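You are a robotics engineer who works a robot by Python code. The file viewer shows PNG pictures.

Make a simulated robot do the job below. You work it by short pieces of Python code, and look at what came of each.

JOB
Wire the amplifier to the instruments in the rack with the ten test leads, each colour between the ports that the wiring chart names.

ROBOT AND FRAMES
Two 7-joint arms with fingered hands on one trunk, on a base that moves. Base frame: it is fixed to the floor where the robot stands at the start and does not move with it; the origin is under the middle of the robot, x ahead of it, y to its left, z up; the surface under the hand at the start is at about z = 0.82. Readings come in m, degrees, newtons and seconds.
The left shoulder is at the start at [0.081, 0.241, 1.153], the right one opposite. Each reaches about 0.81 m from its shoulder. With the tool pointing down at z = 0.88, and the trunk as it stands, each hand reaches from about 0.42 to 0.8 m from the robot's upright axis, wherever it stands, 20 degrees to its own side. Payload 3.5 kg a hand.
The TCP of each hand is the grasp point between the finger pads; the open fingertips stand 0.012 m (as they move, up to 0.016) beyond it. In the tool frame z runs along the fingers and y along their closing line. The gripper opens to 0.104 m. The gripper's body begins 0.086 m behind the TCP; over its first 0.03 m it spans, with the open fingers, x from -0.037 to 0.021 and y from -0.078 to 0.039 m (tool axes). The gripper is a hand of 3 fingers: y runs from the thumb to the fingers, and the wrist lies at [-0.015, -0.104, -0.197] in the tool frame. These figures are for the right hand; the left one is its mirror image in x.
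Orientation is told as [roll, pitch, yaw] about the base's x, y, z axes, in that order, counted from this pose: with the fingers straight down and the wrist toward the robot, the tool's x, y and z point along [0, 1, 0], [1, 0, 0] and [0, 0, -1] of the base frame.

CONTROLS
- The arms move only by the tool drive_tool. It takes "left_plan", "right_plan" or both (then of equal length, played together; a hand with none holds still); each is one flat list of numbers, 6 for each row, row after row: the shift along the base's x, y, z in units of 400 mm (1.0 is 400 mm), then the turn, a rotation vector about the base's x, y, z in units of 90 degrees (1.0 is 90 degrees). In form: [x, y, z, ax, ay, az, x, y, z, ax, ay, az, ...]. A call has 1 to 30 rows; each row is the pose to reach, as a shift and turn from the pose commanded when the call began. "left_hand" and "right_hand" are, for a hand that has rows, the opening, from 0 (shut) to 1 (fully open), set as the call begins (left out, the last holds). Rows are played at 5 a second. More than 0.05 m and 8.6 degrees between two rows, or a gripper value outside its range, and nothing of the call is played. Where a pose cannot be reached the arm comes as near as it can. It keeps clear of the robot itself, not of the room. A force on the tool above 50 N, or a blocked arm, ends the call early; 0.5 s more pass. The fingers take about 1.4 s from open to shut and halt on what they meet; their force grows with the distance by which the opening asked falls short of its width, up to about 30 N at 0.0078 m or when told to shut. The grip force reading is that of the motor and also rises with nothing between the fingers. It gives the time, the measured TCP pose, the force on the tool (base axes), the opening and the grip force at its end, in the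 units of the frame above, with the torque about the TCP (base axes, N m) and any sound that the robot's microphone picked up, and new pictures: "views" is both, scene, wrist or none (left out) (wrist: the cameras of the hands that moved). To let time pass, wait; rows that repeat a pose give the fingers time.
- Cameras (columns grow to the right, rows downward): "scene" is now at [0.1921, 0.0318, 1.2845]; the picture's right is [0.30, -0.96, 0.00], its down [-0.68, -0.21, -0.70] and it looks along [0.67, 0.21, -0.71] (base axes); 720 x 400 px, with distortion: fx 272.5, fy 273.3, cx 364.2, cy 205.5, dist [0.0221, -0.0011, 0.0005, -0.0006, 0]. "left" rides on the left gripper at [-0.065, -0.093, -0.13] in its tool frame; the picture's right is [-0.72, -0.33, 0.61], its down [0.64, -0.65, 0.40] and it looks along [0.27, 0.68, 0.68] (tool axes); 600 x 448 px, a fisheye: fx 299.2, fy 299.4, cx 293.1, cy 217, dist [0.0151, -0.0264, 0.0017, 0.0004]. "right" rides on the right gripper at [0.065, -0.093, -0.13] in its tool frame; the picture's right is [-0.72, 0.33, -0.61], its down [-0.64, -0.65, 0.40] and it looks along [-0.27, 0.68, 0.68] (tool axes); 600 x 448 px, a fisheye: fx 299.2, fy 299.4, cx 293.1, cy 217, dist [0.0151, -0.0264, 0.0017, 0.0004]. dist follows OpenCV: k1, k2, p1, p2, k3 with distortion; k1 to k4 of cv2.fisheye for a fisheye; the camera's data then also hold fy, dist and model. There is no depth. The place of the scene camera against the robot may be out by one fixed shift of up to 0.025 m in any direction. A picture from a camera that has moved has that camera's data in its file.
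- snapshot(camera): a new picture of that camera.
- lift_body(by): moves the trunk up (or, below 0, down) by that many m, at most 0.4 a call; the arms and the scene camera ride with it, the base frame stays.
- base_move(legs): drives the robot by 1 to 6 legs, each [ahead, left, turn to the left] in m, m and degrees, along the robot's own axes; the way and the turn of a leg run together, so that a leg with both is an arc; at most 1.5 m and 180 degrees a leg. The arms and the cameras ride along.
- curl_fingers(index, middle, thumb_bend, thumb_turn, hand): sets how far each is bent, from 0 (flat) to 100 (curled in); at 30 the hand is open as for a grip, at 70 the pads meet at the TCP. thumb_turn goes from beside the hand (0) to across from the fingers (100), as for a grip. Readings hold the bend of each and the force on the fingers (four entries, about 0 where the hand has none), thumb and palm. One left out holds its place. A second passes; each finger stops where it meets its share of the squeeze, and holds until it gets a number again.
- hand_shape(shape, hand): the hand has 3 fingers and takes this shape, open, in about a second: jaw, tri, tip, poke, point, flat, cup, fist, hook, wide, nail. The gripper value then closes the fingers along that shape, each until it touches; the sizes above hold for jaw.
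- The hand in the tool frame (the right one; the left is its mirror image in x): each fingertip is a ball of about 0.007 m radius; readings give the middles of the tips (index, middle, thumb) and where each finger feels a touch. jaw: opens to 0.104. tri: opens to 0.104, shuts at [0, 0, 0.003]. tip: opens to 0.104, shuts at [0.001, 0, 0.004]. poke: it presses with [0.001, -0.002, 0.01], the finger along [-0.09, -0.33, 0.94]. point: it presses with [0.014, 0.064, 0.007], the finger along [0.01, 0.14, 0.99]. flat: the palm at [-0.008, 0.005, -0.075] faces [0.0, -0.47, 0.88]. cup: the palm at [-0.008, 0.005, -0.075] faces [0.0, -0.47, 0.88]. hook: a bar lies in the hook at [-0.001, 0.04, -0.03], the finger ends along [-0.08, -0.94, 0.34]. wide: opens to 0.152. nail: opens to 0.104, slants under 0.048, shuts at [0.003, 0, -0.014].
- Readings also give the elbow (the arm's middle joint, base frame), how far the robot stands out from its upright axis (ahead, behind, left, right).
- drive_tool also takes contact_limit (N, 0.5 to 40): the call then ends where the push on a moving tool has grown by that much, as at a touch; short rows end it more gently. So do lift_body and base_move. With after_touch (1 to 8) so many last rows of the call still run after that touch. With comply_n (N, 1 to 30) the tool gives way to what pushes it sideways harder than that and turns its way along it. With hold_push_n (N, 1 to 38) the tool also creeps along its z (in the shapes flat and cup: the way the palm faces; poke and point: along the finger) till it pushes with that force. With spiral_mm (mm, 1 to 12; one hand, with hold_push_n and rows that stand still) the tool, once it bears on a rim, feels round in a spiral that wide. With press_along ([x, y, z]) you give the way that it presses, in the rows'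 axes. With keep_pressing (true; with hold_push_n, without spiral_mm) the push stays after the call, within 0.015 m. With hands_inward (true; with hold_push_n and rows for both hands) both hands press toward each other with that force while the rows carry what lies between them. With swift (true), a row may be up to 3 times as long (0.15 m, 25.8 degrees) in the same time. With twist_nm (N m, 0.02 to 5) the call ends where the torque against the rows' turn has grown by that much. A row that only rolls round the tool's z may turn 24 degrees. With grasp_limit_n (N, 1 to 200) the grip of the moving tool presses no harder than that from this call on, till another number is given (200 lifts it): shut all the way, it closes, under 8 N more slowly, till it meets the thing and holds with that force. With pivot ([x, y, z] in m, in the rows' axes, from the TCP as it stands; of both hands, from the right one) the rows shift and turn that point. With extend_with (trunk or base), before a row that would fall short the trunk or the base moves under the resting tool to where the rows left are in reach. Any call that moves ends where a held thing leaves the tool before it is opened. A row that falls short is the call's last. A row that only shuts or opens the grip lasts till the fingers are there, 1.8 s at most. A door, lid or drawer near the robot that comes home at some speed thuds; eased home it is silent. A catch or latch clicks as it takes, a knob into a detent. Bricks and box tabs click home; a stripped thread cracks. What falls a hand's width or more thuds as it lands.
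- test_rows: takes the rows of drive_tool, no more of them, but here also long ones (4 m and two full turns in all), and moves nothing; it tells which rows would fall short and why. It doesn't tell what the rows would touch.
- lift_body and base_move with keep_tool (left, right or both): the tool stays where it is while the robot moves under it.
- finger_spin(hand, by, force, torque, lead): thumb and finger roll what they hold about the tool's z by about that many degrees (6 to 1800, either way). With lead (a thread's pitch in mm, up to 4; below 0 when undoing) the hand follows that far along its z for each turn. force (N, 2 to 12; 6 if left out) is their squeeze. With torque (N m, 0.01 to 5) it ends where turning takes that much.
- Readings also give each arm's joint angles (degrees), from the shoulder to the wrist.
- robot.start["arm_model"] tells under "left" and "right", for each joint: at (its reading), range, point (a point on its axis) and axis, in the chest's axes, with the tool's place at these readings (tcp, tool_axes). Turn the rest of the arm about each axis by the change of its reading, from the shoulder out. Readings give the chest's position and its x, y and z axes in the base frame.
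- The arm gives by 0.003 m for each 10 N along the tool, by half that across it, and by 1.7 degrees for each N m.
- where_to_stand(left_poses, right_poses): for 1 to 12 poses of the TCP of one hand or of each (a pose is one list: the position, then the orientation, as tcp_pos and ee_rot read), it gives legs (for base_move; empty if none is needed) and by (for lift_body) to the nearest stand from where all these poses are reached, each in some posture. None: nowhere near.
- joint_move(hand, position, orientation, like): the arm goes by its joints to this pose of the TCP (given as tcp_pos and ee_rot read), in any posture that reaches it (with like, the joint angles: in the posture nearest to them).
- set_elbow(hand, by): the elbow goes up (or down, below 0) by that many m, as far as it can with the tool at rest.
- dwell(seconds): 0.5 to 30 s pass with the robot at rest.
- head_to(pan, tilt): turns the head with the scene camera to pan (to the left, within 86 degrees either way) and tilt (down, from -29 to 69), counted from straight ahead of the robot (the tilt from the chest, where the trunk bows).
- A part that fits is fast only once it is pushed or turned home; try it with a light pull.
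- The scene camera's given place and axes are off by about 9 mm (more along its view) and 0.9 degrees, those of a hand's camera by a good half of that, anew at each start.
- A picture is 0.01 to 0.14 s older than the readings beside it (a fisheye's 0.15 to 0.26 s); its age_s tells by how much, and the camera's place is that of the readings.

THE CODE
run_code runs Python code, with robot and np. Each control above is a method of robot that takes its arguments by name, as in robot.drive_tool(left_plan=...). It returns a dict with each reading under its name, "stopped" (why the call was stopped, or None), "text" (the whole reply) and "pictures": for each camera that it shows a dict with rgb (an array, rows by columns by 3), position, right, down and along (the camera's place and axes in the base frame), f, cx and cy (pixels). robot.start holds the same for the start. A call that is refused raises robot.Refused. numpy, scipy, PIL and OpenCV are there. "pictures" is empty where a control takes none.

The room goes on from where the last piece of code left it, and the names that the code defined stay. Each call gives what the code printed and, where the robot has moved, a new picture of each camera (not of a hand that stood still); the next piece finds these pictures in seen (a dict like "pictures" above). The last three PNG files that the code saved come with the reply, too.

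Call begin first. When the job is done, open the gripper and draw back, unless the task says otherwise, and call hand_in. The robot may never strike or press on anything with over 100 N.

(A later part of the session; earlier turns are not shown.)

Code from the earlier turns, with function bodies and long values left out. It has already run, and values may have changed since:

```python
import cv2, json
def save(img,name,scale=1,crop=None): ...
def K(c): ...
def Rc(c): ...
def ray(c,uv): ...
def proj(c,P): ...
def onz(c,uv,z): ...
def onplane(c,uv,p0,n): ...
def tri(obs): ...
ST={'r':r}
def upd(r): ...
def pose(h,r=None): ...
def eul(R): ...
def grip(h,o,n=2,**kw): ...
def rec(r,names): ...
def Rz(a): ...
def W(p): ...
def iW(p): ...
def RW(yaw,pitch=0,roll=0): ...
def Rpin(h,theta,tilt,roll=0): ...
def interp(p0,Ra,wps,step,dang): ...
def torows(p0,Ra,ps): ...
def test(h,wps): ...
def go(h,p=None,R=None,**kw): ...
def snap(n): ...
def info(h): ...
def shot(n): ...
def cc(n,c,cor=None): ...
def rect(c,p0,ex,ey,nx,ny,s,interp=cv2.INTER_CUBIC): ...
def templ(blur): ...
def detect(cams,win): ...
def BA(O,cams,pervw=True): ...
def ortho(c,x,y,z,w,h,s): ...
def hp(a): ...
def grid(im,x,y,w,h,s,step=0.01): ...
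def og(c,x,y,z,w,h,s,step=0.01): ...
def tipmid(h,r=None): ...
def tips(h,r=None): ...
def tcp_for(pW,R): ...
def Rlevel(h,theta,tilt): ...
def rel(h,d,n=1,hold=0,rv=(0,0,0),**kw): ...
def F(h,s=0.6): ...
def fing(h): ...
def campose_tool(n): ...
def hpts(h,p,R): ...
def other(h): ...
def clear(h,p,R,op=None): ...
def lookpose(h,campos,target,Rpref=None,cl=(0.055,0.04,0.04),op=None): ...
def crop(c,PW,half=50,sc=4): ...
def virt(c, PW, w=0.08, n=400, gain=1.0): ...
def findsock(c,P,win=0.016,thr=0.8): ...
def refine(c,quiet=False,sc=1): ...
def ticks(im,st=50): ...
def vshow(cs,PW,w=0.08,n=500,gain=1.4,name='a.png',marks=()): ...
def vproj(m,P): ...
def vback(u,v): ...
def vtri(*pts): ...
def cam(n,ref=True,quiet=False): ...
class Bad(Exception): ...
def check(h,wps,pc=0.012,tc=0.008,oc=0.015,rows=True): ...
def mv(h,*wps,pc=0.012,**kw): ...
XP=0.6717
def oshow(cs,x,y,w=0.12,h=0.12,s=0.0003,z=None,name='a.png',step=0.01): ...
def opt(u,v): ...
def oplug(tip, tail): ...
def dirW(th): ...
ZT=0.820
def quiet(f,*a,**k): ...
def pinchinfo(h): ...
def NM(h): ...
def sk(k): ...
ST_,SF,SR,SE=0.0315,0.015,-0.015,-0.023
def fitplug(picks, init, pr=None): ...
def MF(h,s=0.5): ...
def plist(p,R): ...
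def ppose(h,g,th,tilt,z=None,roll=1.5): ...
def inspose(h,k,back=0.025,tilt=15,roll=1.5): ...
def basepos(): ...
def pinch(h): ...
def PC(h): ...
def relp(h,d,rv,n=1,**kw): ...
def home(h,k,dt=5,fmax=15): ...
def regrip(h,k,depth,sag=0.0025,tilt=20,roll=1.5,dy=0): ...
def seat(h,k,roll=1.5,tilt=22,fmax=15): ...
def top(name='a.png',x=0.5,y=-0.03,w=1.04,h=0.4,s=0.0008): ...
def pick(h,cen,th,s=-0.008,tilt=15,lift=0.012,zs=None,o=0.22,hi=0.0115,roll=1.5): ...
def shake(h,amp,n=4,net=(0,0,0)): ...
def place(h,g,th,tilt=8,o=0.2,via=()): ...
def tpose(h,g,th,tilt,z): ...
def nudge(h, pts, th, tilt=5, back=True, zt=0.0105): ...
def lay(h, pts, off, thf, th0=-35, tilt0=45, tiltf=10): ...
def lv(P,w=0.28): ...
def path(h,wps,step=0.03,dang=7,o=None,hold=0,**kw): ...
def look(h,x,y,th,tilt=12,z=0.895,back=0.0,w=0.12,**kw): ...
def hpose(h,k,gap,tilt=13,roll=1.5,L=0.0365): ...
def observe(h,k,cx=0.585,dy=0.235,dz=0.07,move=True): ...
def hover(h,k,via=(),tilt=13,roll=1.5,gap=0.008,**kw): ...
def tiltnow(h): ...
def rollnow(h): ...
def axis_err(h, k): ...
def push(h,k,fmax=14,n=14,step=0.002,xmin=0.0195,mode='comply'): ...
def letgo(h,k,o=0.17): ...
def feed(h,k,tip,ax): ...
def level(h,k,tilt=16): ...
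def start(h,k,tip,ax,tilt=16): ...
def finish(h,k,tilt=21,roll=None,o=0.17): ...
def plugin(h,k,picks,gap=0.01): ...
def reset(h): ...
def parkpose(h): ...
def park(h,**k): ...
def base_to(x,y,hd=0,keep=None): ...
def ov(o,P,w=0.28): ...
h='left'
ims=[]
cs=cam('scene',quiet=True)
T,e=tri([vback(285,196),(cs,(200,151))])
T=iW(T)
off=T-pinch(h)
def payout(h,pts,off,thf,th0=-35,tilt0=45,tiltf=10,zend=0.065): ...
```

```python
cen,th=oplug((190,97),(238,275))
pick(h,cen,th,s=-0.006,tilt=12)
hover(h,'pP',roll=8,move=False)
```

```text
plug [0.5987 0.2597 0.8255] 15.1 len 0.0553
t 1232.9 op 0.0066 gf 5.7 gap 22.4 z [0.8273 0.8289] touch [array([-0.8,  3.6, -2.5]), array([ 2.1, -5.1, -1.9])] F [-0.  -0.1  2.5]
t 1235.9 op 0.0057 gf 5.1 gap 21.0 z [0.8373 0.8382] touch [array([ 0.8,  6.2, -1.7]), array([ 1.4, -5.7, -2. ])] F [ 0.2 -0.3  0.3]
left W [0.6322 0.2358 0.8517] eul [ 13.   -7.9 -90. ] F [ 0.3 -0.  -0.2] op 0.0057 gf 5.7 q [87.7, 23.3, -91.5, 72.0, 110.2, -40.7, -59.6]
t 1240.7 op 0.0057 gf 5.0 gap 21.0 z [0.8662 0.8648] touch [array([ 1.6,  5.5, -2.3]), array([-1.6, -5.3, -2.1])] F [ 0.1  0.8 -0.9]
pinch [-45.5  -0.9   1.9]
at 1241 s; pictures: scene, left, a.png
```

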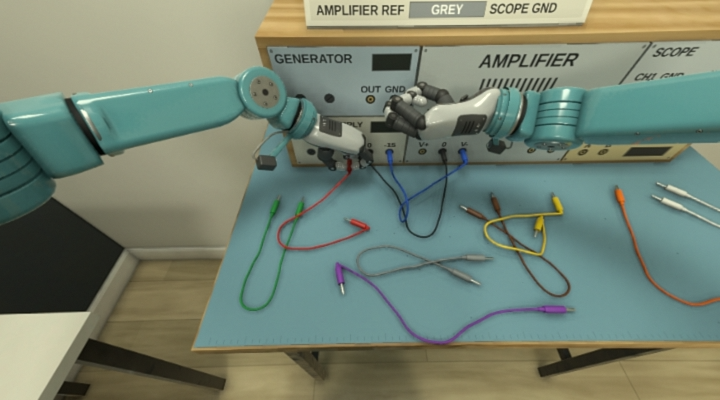

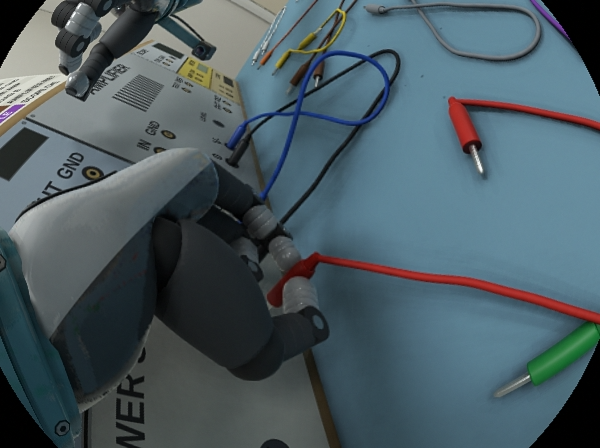

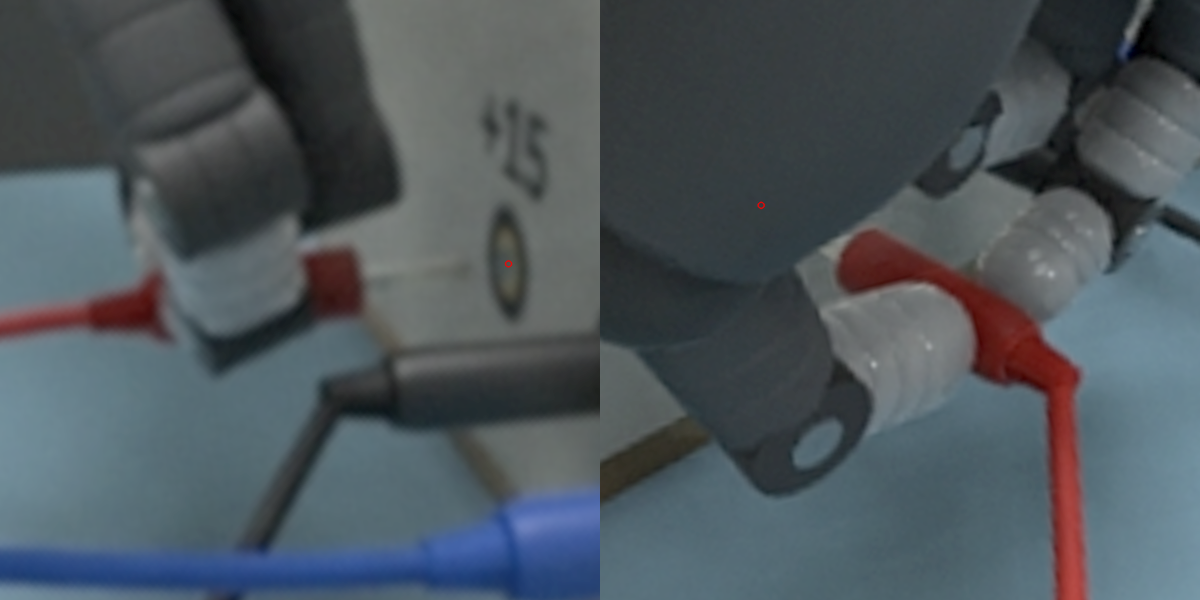

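```python
plugin(h,'pP',[(476,268,ST_),(358,280,SF),(88,314,SE),(1070,382,SE),(868,259,SF),(835,246,None)],0.006)
```

```text
tip [0.6652 0.2386 0.8635] yaw 0.4 pitch 2.2 res [-0.4 -0.1  0.   0.2  0.2 -0.1 -0.   0.   0.2 -0.4  0.4]
offset mm [ 6.1  0.9 -0.1]
contact depth 5.6 [-1.4 -0.5  0.2] L 39.2
level [-0.4 -4.6] [-0.8 -1.4 -0. ] [-33.7  -1.2   6.5]
x-32.4 e-0.7,0.5 F-2.7,-0.9,-0.3 T0.03 | x-31.1 e-2.7,-0.6 F-4.3,-1.4,-0.4 T0.02 | x-29.1 e-0.5,0.8 F-2.7,-1.8,-1.0 T0.04 | x-27.8 e-2.0,1.0 F-4.0,-1.9,-1.1 T0.04 | 
t 1258.2 op 0.0039 gf 29.8 gap 19.6 z [0.8685 0.868 ] touch [array([ 5. ,  4.2, -2.8]), array([ 1.7, -5.8, -4. ])] F [-3.6 -2.1 -2. ]
depth 10.5 roll 7.7
t 1265.2 op 0.0043 gf 30.2 gap 19.5 z [0.8649 0.8641] touch [array([ 5.8,  3.8, -4.3]), array([ 4.7, -5. , -4.2])] F [-0.4  0.8  0.2]
x-35.6 e-0.4,-3.2 F-3.8,-0.4,-0.1 T0.04 | x-34.3 e-1.0,-2.0 F-5.8,0.8,0.3 T0.01 | x-33.8 e-0.9,-2.4 F-9.2,0.0,0.4 T0.10 | x-31.9 e-1.4,-1.8 F-9.5,-1.2,0.7 T0.09 | x-32.5 e-2.0,-2.0 F-12.0,0.8,0.3 T0.12 | x-27.5 e-1.0,-2.3 F-9.1,-0.5,0.2 T0.05 | x-26.3 e-1.4,-3.5 F-9.7,0.3,0.3 T0.08 | x-25.9 e-1.1,-3.1 F-12.1,-0.3,-0.4 T0.09 | x-25.9 e-1.1,-1.4 F-17.1,1.6,0.0 T0.13 | x-24.1 e-1.9,-3.0 F-17.1,0.6,1.0 T0.16 | x-21.7 e-2.3,-1.8 F-20.0,1.4,1.6 T0.18 | 
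t 1277.0 op 0.0057 gf 29.9 gap 19.9 z [0.867  0.8648] touch [array([ 3.3,  4. , -2.2]), array([ 1.9, -6.4, -1.8])] F [-20.6   0.7   1.7]
at 1283 s; pictures: scene, left, a.png
```

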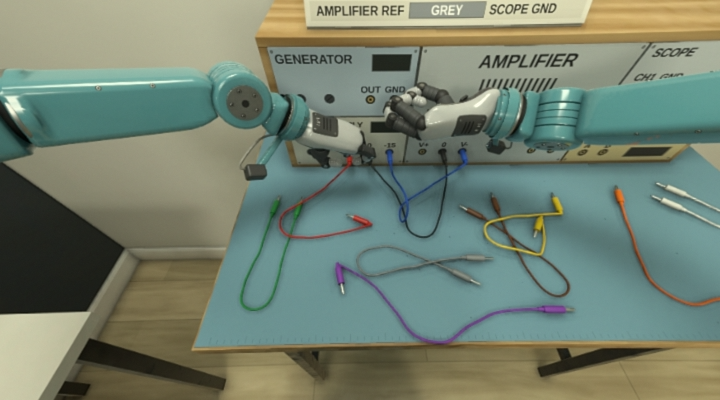

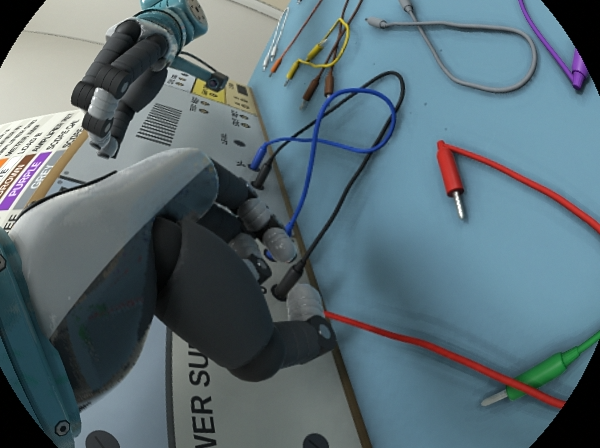

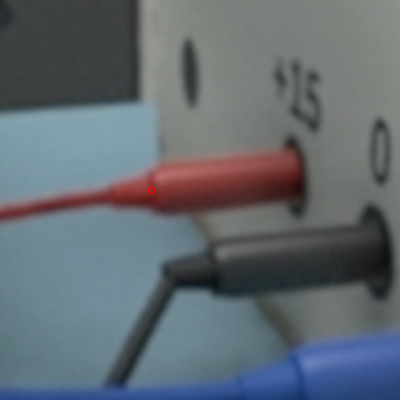

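```python
def finish(h,k,tilt=21,roll=None,o=0.17):
    S=sk(k);depth=ST['L']+(pinch(h)-S)[0]-0.001;roll=rollnow(h) if roll is None else roll;print('depth',round(depth*1000,1),'roll',round(roll,1))
    if depth<0.0065: raise Bad('too shallow to let go')
    f=MF(h)-ST['f0'];rel(h,[min(f[0]*0.0003,0),0,0]);grip(h,o,n=3);upd(robot.dwell(seconds=0.6))
    R=Rpin(h,0,tilt,roll);g=S+[depth-0.0465,0,-0.0005]
    go(h,W(g)-R@(NM(h)+[0,-0.001,0.003]),R,step=0.003,dang=2);ST['f0']=MF(h);grip(h,0,n=6,grasp_limit_n=30)
    push(h,k,fmax=17,xmin=0.0225)
def hover(h,k,via=(),tilt=13,roll=1.5,gap=0.009,up=0.015,**kw):
    p,R=hpose(h,k,0.035,tilt,roll)
    mv(h,*via,(p+[0,0,up],R),step=0.012,dang=4,pc=0)
    go(h,*hpose(h,k,gap,tilt,roll),step=0.005,contact_limit=4);info(h)
    observe(h,k,**kw)
park('right');base_to(-0.01,0.1);look(h,0.51,0.225,68)
```

```text
base [-0.0066  0.1028 -0.18  ]
at 1295 s; pictures: scene, right, left, a.png
```

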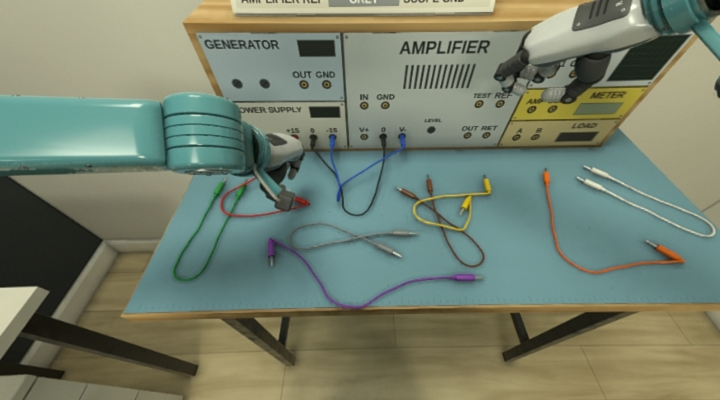

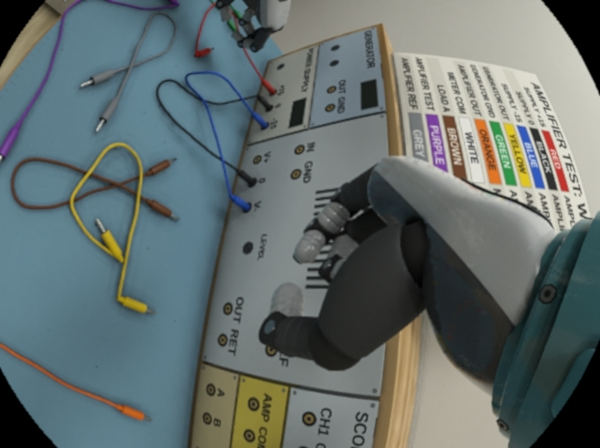

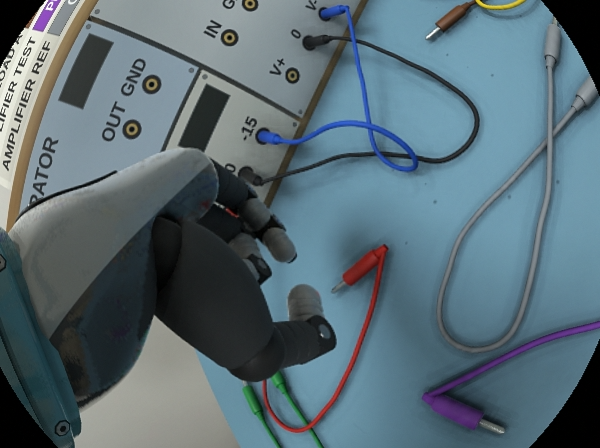

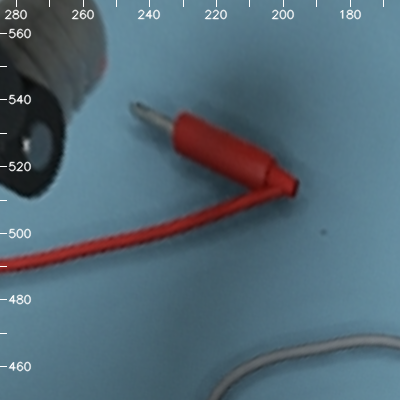

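```python
nudge(h,[(0.512,0.246),(0.49,0.243),(0.475,0.232)],20)
look(h,0.515,0.22,60)
```

```text
tips z [0.8293 0.8309] False
at 1314 s; pictures: scene, left, a.png
```

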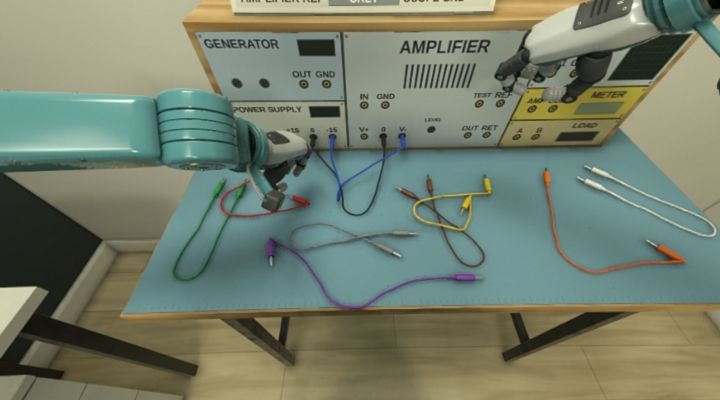

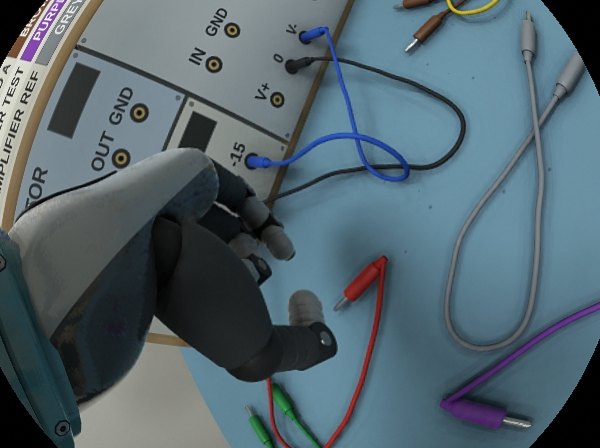

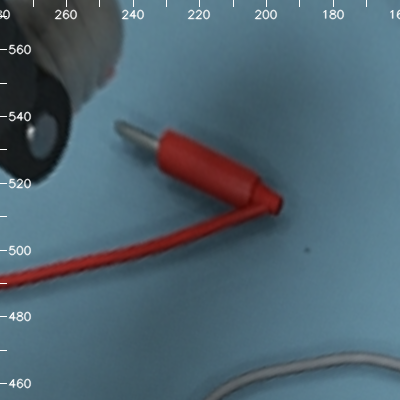

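```python
nudge(h,[(0.515,0.239),(0.532,0.228),(0.543,0.208)],20)
look(h,0.535,0.2,30)
```

```text
tips z [0.8301 0.8308] False
at 1332 s; pictures: scene, left, a.png
```

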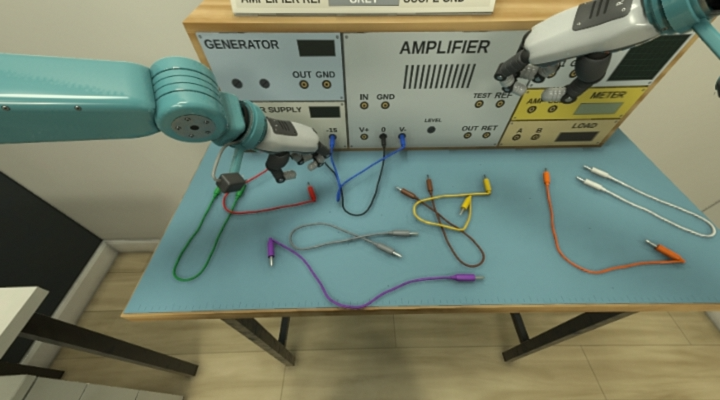

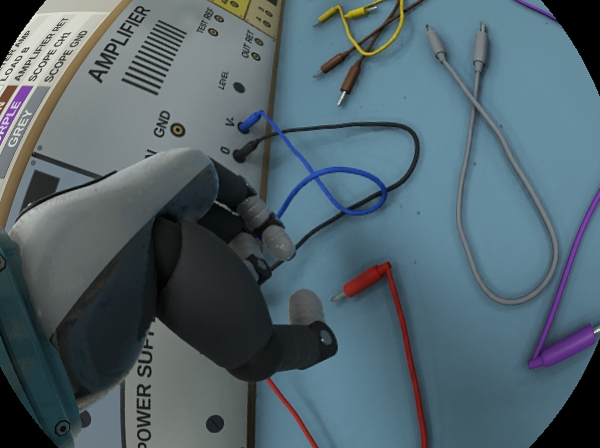

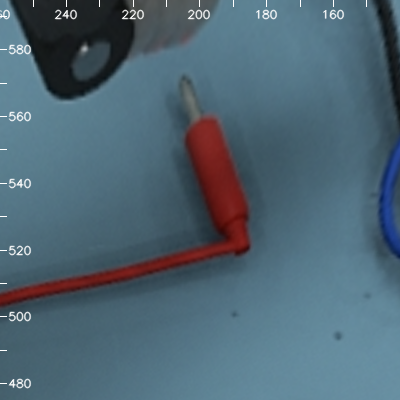

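```python
cen,th=oplug((183,75),(241,249))
pick(h,cen,th,s=-0.006,tilt=12)
mv(h,ppose(h,[0.55,0.19,0.91],15,13),ppose(h,[0.57,0.1,0.91],5,13),step=0.012,dang=4)
base_to(0.04,0.07,keep='left');pinchinfo(h)
hover(h,'VP',roll=8,dz=0.085)
```

```text
plug [0.5429 0.1951 0.8255] 18.4 len 0.055
t 1339.5 op 0.0077 gf 6.0 gap 21.8 z [0.8279 0.829 ] touch [array([ 0.3,  2.5, -2.7]), array([ 2. , -6. , -1.9])] F [ 1.6 -0.8  2.1]
t 1343.1 op 0.0059 gf 5.4 gap 22.0 z [0.8382 0.8395] touch [array([-0.1,  6.8, -0.8]), array([ 0.3, -5.7, -1.4])] F [ 0.  -0.5 -0.5]
base [0.0293 0.0703 0.02  ]
t 1349.2 op 0.0055 gf 5.4 gap 20.9 z [0.9095 0.9108] touch [array([ 2.2,  5. , -2.4]), array([ 0.5, -5.1, -2.5])] F [-0.  -0.3  0.1]
left W [0.6336 0.0825 0.8511] eul [ 12.8  -7.7 -90. ] F [ 0.5  0.3 -0.3] op 0.0055 gf 5.7 q [87.4, 22.5, -90.5, 70.2, 110.4, -41.9, -60.4]
look right tcp [0.6192 0.0058 1.0233] [-94.   1. 132.] clear [0.0229 0.095  0.0558] (106, 130)
t 1356.6 op 0.0055 gf 5.7 gap 20.9 z [0.8646 0.8637] touch [array([ 1.7,  5. , -1.5]), array([-0.7, -4.9, -1.4])] F [ 0.6 -1.   0. ]
pinch [-44.1   0.5   0.6]
at 1357 s; pictures: scene, right, left, a.png
```

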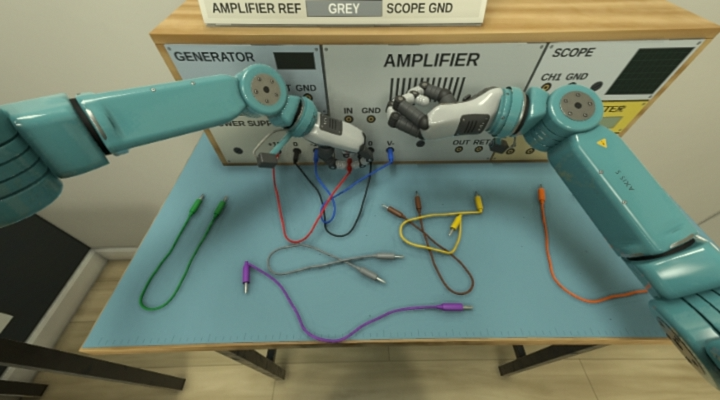

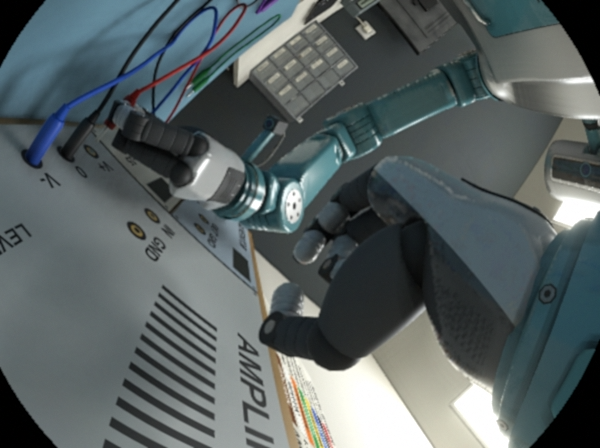

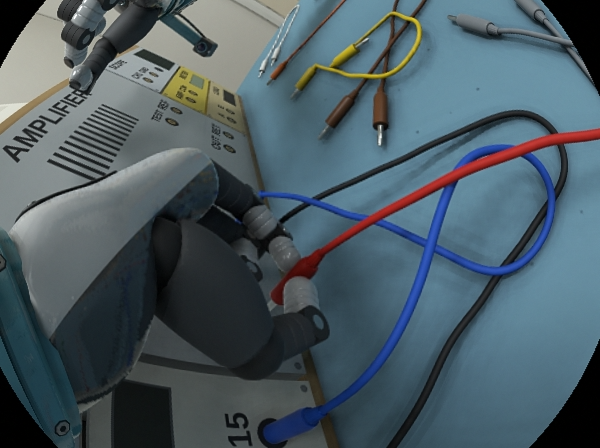

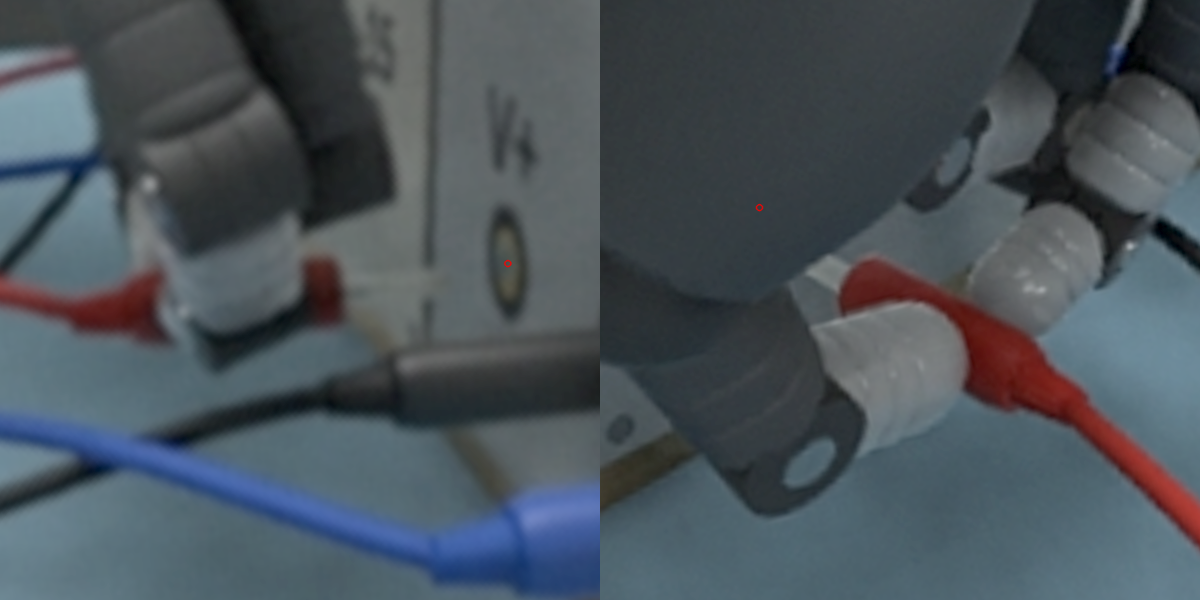

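```python
plugin(h,'VP',[(430,281,None),(340,289,SF),(74,315,SE),(1075,408,SE),(868,287,SF),(825,268,None)],0.008)
```

```text
tip [0.6629 0.087  0.861 ] yaw 0.0 pitch 0.9 res [-0.  -0.2  0.1 -0.2  0.   0.2  0.1  0.3 -0.3  0.3]
offset mm [ 8.7 -1.7  2.4]
contact depth 5.4 [-1.6  0.  -0.4] L 35.3
level [-1.3 -0.4] [-1.3 -0.7  0.2] [-30.3  -0.    4.6]
x-29.6 e-0.4,-0.8 F-2.0,-1.1,-0.6 T0.01 | x-27.1 e-0.8,-0.8 F-3.2,-0.9,-1.1 T0.08 | x-26.8 e0.1,-0.1 F-2.6,-1.4,-0.9 T0.07 | x-25.9 e-0.4,-0.6 F-2.3,-1.4,-2.0 T0.07 | x-25.6 e-0.5,-0.9 F-3.6,-0.8,-0.7 T0.06 | x-22.8 e0.9,0.2 F-6.0,-1.3,-1.9 T0.05 | 
t 1374.4 op 0.0037 gf 29.6 gap 18.8 z [0.868 0.867] touch [array([ 3.8,  4. , -3.6]), array([ 3. , -5.3, -2.2])] F [-5.4  0.3 -1.4]
depth 11.5 roll 7.7
x-35.6 e-1.0,-3.2 F-5.2,1.1,-0.4 T0.07 | x-34.5 e-2.3,-3.6 F-8.3,0.9,0.2 T0.11 | x-33.6 e0.3,-3.2 F-10.3,0.5,-0.0 T0.10 | x-31.1 e0.3,-3.7 F-8.1,-0.4,-0.3 T0.10 | x-29.1 e-1.1,-4.1 F-8.1,0.0,0.1 T0.05 | x-28.7 e-1.2,-4.4 F-13.5,0.5,-0.4 T0.11 | x-28.0 e-1.9,-4.4 F-15.5,0.7,-0.1 T0.19 | x-28.5 e-0.8,-4.8 F-19.2,1.1,-0.2 T0.23 | 
t 1390.4 op 0.0034 gf 30.1 gap 16.2 z [0.8638 0.8638] touch [array([ 3.1,  4. , -1.4]), array([ 1.7, -4.1,  0.1])] F [-19.2   0.8   0.3]
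at 1396 s; pictures: scene, left, a.png
```

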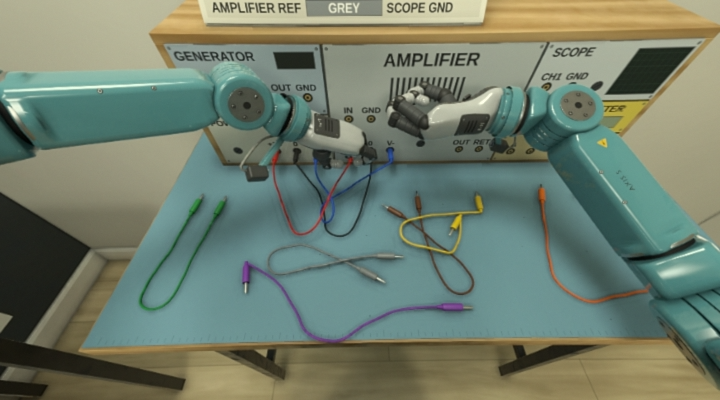

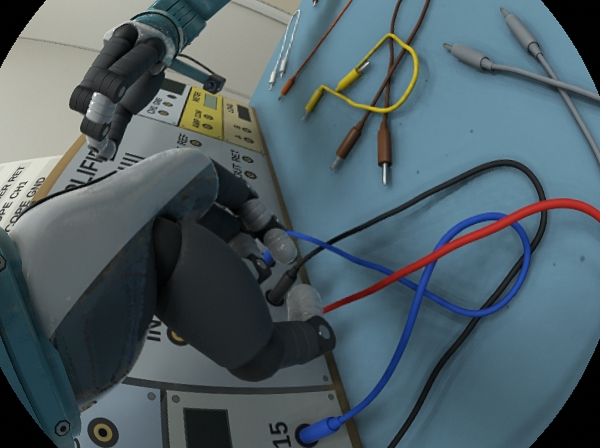

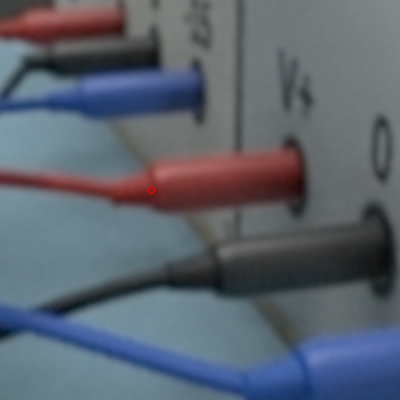

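```python
park('right')
mv(h,ppose(h,[0.58,0.12,0.97],40,15),ppose(h,[0.59,0.13,0.97],50,10));c1=cam(h)
mv(h,ppose(h,[0.59,0.27,0.97],50,10));c2=cam(h)
def depthview(cs,ks,w=0.3):
    S=np.array([sk(k) for k in ks]);y=S[:,1].mean();z=S[:,2].mean();s=0.00025;ims=[]
    for c in cs:
        im=og(c,0.647,y,z,w,0.07,s,0.01)
        for x in (XP,XP-0.030):
            v=(im.shape[0]-1)/2-(x-0.647)/s
            for q in S:
                u=(im.shape[1]-1)/2-(q[1]-y)/s;cv2.circle(im,(int(u*16),int(v*16)),40,(255,255,0),1,cv2.LINE_AA,4)
        ims.append(im)
    save(np.vstack(ims),'b.png')
depthview([c1,c2],['pP','p0','pM','VP','a0','VM'])
park('left');base_to(-0.03,-0.1);c=top()
```

```text
refine 3 [ 0.1 -0.1 -0.2] rms 0.03
refine 4 [-0.3  1.3 -1.1] rms 0.05
base [-0.0273 -0.0996  0.02  ]
at 1408 s; pictures: scene, right, left, b.png, a.png
```

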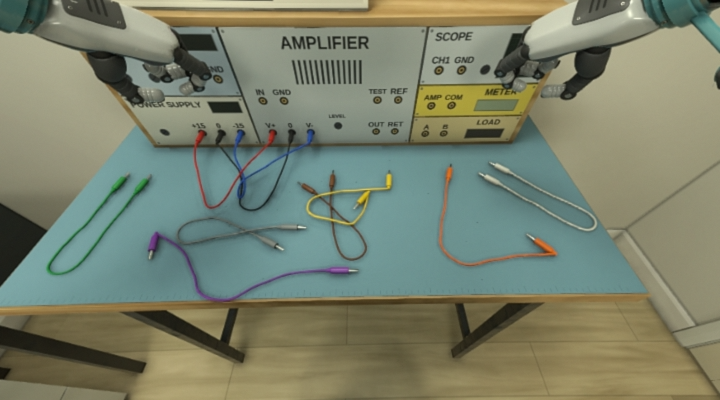

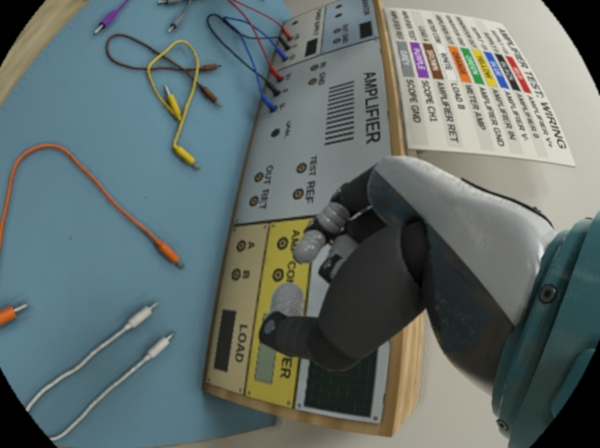

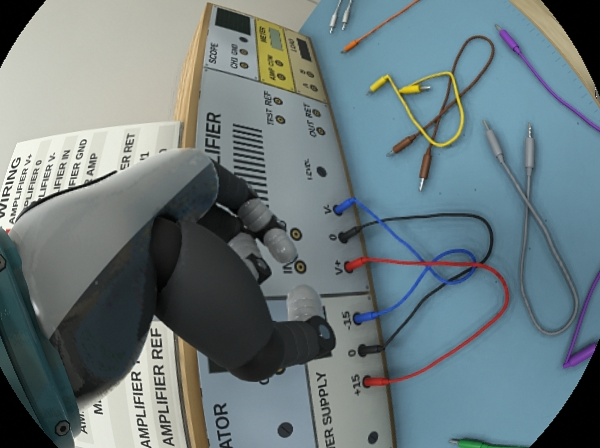

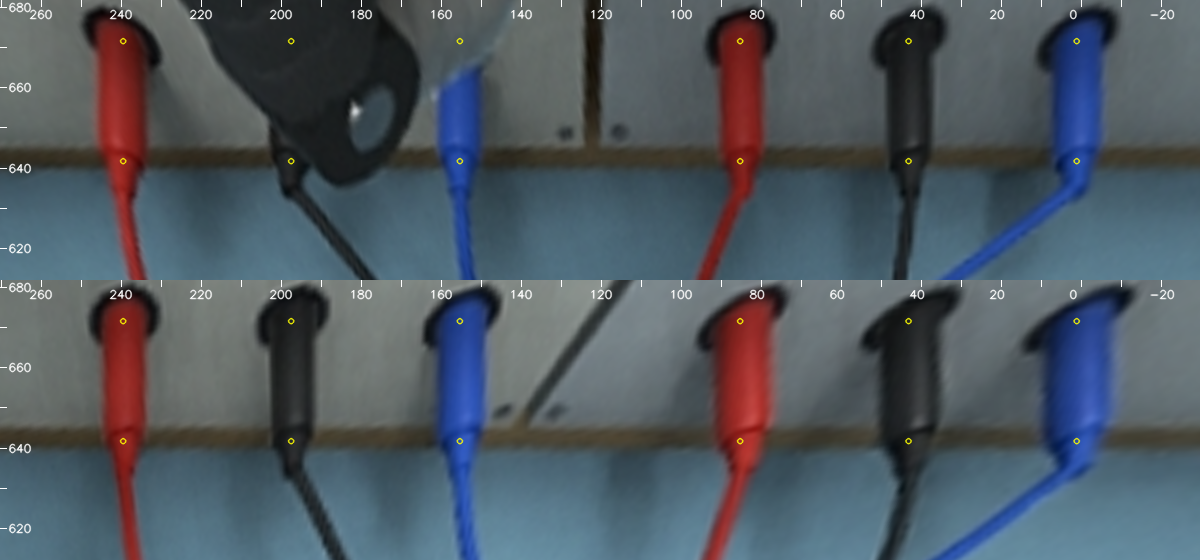

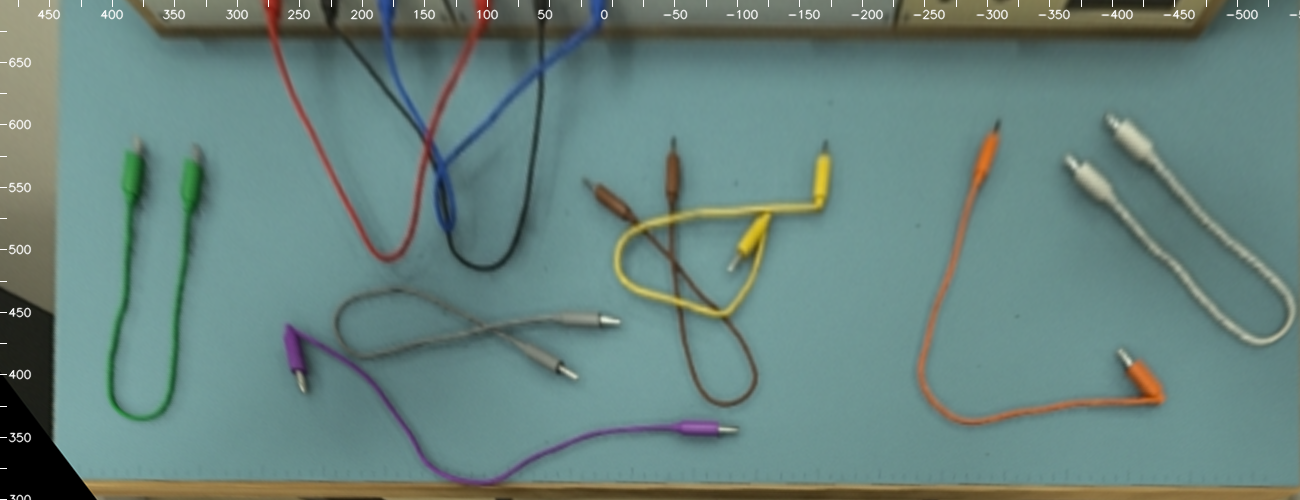

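```python
h='right';base_to(0.0,-0.05);look(h,0.56,-0.167,-3)
```

```text
base [ 0.0015 -0.0507 -0.48  ]
at 1412 s; pictures: scene, right, left, a.png
```

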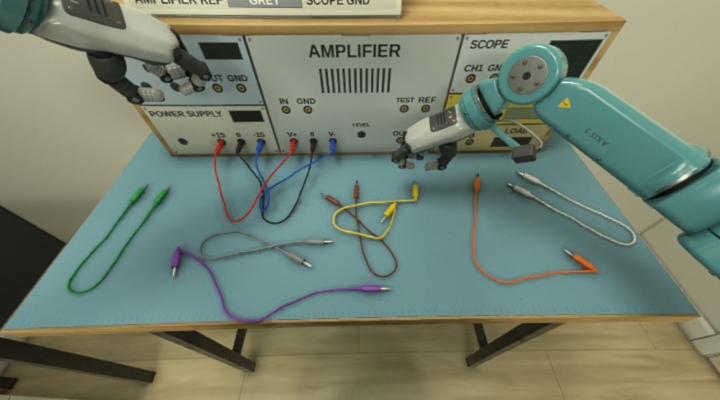

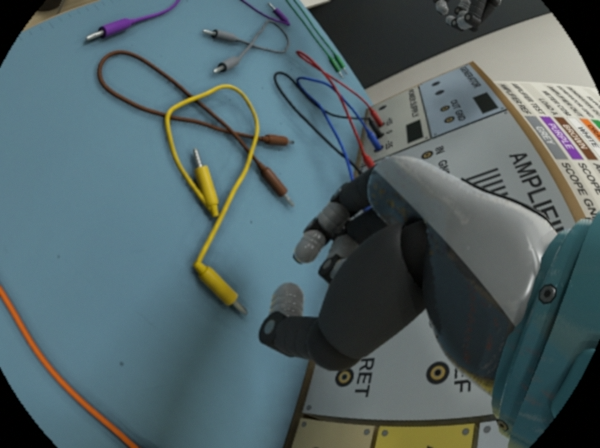

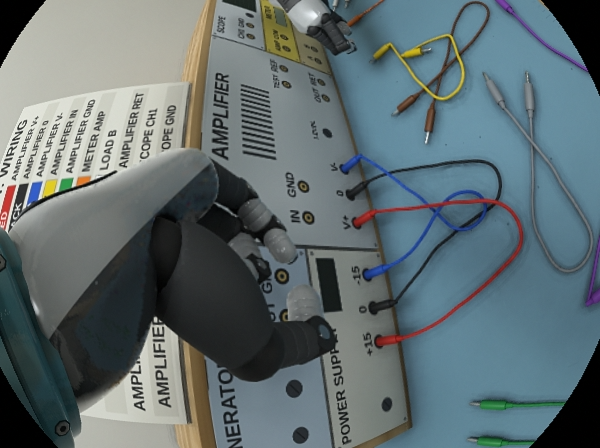

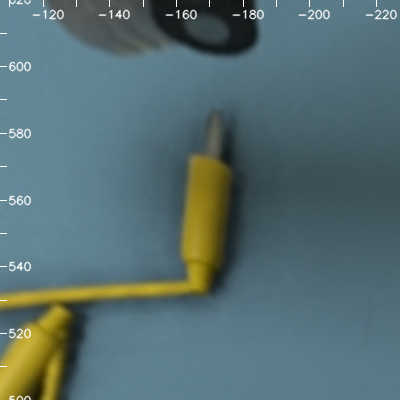

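```python
cen,th=oplug((215,110),(198,292))
pick(h,cen,th,s=-0.006,tilt=12)
mv(h,ppose(h,[0.56,-0.13,0.92],0,13),ppose(h,[0.56,-0.03,0.96],0,13),step=0.012,dang=4)
base_to(0.03,0.09,keep='right');pinchinfo(h)
hover(h,'IN',roll=3,dz=0.06)
```

```text
plug [ 0.5561 -0.1688  0.8255] -5.3 len 0.0548
t 1419.9 op 0.0066 gf 6.0 gap 20.9 z [0.8269 0.8277] touch [array([ 0.1, -4. , -4.2]), array([ 0.7,  4.6, -2.3])] F [0.5 1.4 2.3]
t 1423.0 op 0.0054 gf 6.0 gap 19.2 z [0.8383 0.8393] touch [array([ 2.6, -5.4, -3.1]), array([ 1.5,  3.9, -3.2])] F [ 0.3  0.2 -0.7]
base [ 0.0292  0.0913 -0.28  ]
t 1430.2 op 0.0054 gf 5.5 gap 19.2 z [0.9592 0.9603] touch [array([ 2.4, -4.1, -4.5]), array([ 1. ,  4.4, -3.2])] F [-0.1  0.1 -0.3]
right W [0.6313 0.087  0.928 ] eul [-12.8  -3.1  90. ] F [ 0.3 -0.  -1.1] op 0.0054 gf 5.7 q [77.9, 15.0, -55.3, 73.0, -101.0, 71.3, 132.0]
look left tcp [0.6169 0.1802 1.0831] [  99.   -1. -132.] clear [0.0251 0.14   0.0516] (480, 130)
t 1438.9 op 0.0054 gf 5.1 gap 19.2 z [0.9407 0.9413] touch [array([ 2. , -4.7, -3.5]), array([ 0.8,  5.3, -2.8])] F [-0.6  0.7  0.2]
pinch [-46.3  -0.2   1.6]
at 1439 s; pictures: scene, right, left, a.png
```

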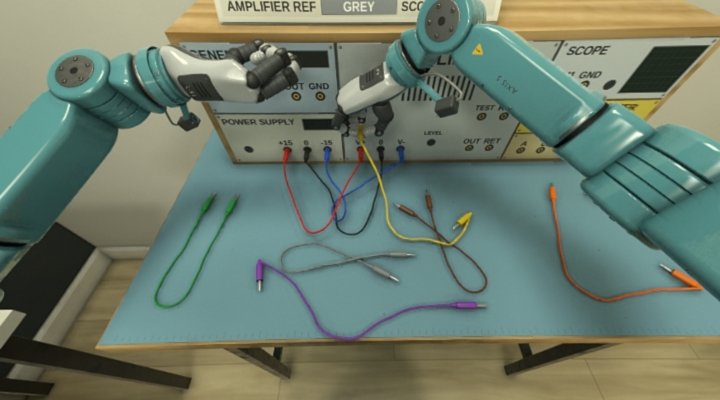

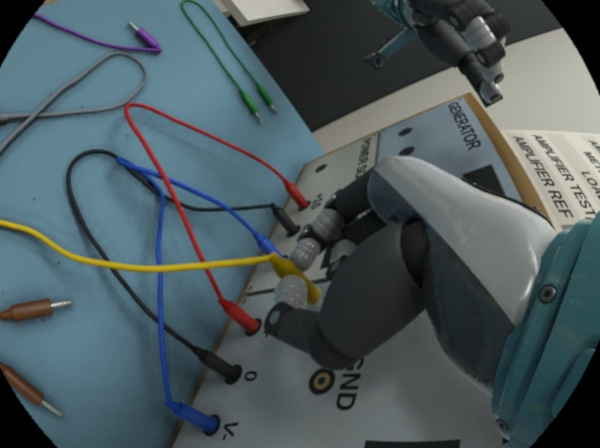

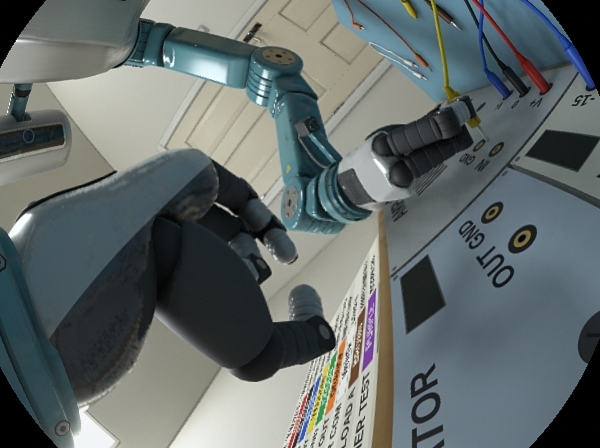

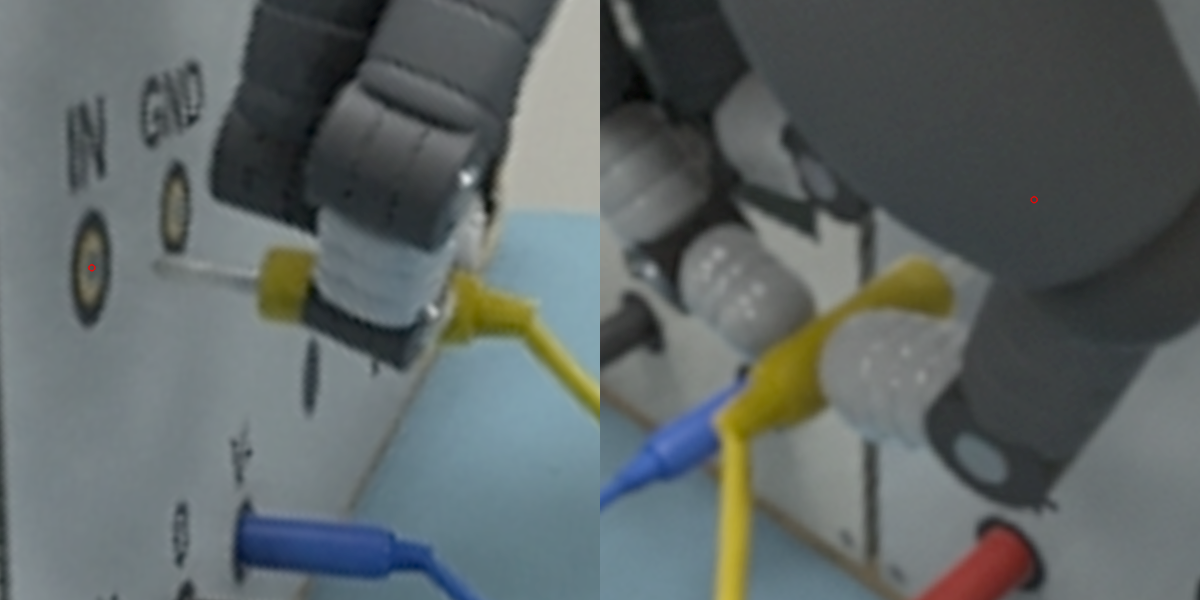

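```python
plugin(h,'IN',[(152,267,ST_),(262,284,SF),(535,319,SE),(730,428,SE),(925,283,SF),(965,270,None)],0.008)
```

```text
tip [0.6622 0.0825 0.9391] yaw -1.1 pitch 4.1 res [-0.4 -0.2 -0.4  0.1  0.1 -0.1  0.2 -0.1  0.5  0.9 -0.9]
offset mm [9.4 2.7 0.3]
contact depth 5.0 [-2.7  0.7 -0.6] L 36.7
level [ 2.6 -4.5] [-0.6  0.  -0.4] [-31.5   0.8   5. ]
x-31.3 e0.3,1.5 F-2.2,0.0,-1.6 T0.01 | x-30.6 e1.6,0.3 F-2.6,0.5,-1.1 T0.05 | x-27.5 e1.1,0.7 F-2.9,2.1,-1.3 T0.05 | x-27.1 e-0.5,-0.2 F-2.6,1.2,-1.1 T0.05 | x-25.0 e0.3,0.8 F-5.0,1.3,-1.4 T0.06 | 
t 1456.5 op 0.0022 gf 30.5 gap 19.1 z [0.9445 0.9435] touch [array([ 4.6, -3.6, -4. ]), array([ 4.1,  5.5, -3.7])] F [-5.   0.8 -1.2]
depth 10.7 roll 3.0
x-36.4 e0.4,-2.8 F-5.0,1.2,0.0 T0.06 | x-35.2 e0.4,-2.5 F-7.5,1.6,-0.1 T0.07 | x-33.2 e0.1,-3.5 F-8.4,0.7,0.0 T0.07 | x-30.4 e0.3,-4.8 F-7.4,1.2,-0.1 T0.09 | x-29.6 e-1.3,-3.3 F-9.5,0.6,-0.2 T0.10 | x-29.4 e-1.4,-3.5 F-12.8,-0.3,-0.2 T0.14 | x-29.4 e1.0,-4.0 F-17.3,0.0,0.1 T0.18 | 
t 1470.9 op 0.0035 gf 30.2 gap 17.4 z [0.9395 0.9409] touch [array([ 3. , -3.5, -0.6]), array([ 2.3,  5.2, -1.5])] F [-17.7  -0.3  -1.4]
at 1477 s; pictures: scene, right, a.png
```

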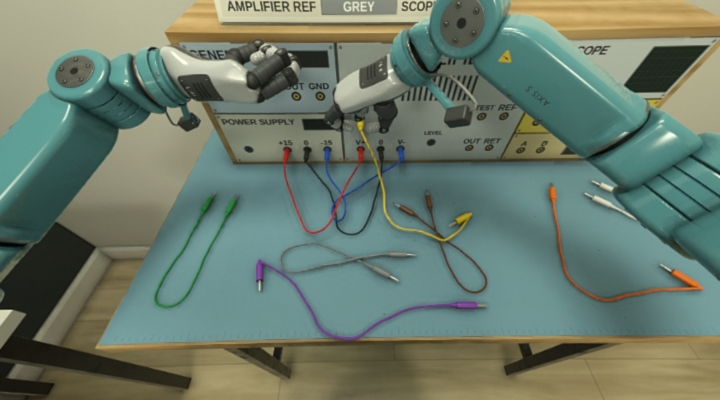

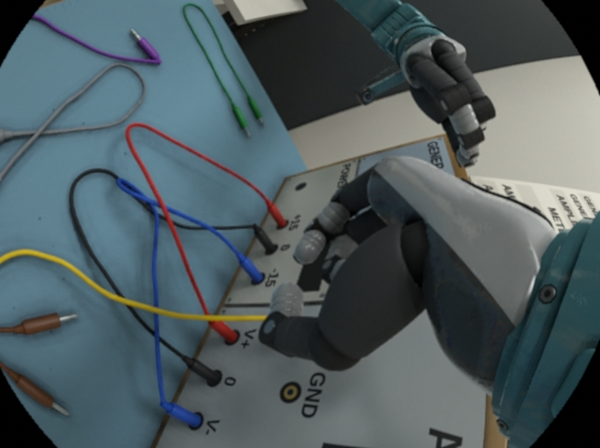

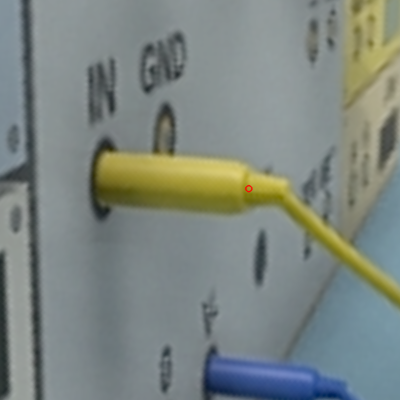

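```python
import inspect
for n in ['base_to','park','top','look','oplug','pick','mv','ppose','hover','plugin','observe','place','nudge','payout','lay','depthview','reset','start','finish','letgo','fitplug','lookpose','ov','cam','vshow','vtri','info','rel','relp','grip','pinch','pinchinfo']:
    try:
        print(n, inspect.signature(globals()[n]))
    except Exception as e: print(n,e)
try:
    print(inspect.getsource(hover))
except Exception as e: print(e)
info()
```

```text
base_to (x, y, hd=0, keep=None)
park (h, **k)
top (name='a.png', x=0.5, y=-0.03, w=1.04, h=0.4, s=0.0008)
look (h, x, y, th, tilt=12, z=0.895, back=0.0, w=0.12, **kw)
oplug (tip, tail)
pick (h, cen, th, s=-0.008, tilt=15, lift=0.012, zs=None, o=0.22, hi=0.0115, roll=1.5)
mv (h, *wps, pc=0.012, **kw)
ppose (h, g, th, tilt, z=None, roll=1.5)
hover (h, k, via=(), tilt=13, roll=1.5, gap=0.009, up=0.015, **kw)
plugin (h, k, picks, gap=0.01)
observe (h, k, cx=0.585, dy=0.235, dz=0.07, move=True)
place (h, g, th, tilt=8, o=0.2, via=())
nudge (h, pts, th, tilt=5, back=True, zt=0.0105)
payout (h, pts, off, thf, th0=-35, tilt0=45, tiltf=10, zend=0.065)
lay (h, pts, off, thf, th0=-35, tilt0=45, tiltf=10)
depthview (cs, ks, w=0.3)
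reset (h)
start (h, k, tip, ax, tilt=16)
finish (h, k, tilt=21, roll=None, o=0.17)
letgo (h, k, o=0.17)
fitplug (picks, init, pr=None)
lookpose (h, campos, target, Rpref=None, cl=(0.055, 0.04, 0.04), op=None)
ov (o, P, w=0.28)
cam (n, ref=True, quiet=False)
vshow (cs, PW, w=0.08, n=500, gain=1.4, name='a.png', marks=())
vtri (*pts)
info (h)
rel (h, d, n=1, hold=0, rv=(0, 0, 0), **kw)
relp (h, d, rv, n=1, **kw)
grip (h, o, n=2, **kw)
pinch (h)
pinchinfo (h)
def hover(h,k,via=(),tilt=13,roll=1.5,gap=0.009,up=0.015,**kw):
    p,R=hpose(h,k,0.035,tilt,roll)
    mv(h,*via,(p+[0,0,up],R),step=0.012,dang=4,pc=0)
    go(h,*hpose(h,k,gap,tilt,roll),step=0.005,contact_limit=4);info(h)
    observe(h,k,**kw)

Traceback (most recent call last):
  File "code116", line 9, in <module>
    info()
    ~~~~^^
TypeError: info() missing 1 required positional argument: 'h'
at 1477 s; pictures: none, as the robot has not moved
```

```python
park('left');park('right');info('left');info('right')
base_to(0.02,0.21)
c=top()
```

```text
left W [0.5755 0.333  1.0413] eul [ 25.1   0.3 -65.1] F [0.7 0.1 0.1] op 0.0175 gf 0.0 q [77.8, 56.0, -44.5, 113.3, 76.9, -77.0, -23.5]
right W [ 0.5743 -0.1502  1.0421] eul [-24.9  -0.2  65.5] F [ 0.3  0.4 -0.8] op 0.0179 gf 0.1 q [76.0, 55.5, -41.9, 113.3, -103.0, 78.0, 155.8]
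base [0.0203 0.2099 0.22  ]
at 1486 s; pictures: scene, right, left, a.png
```

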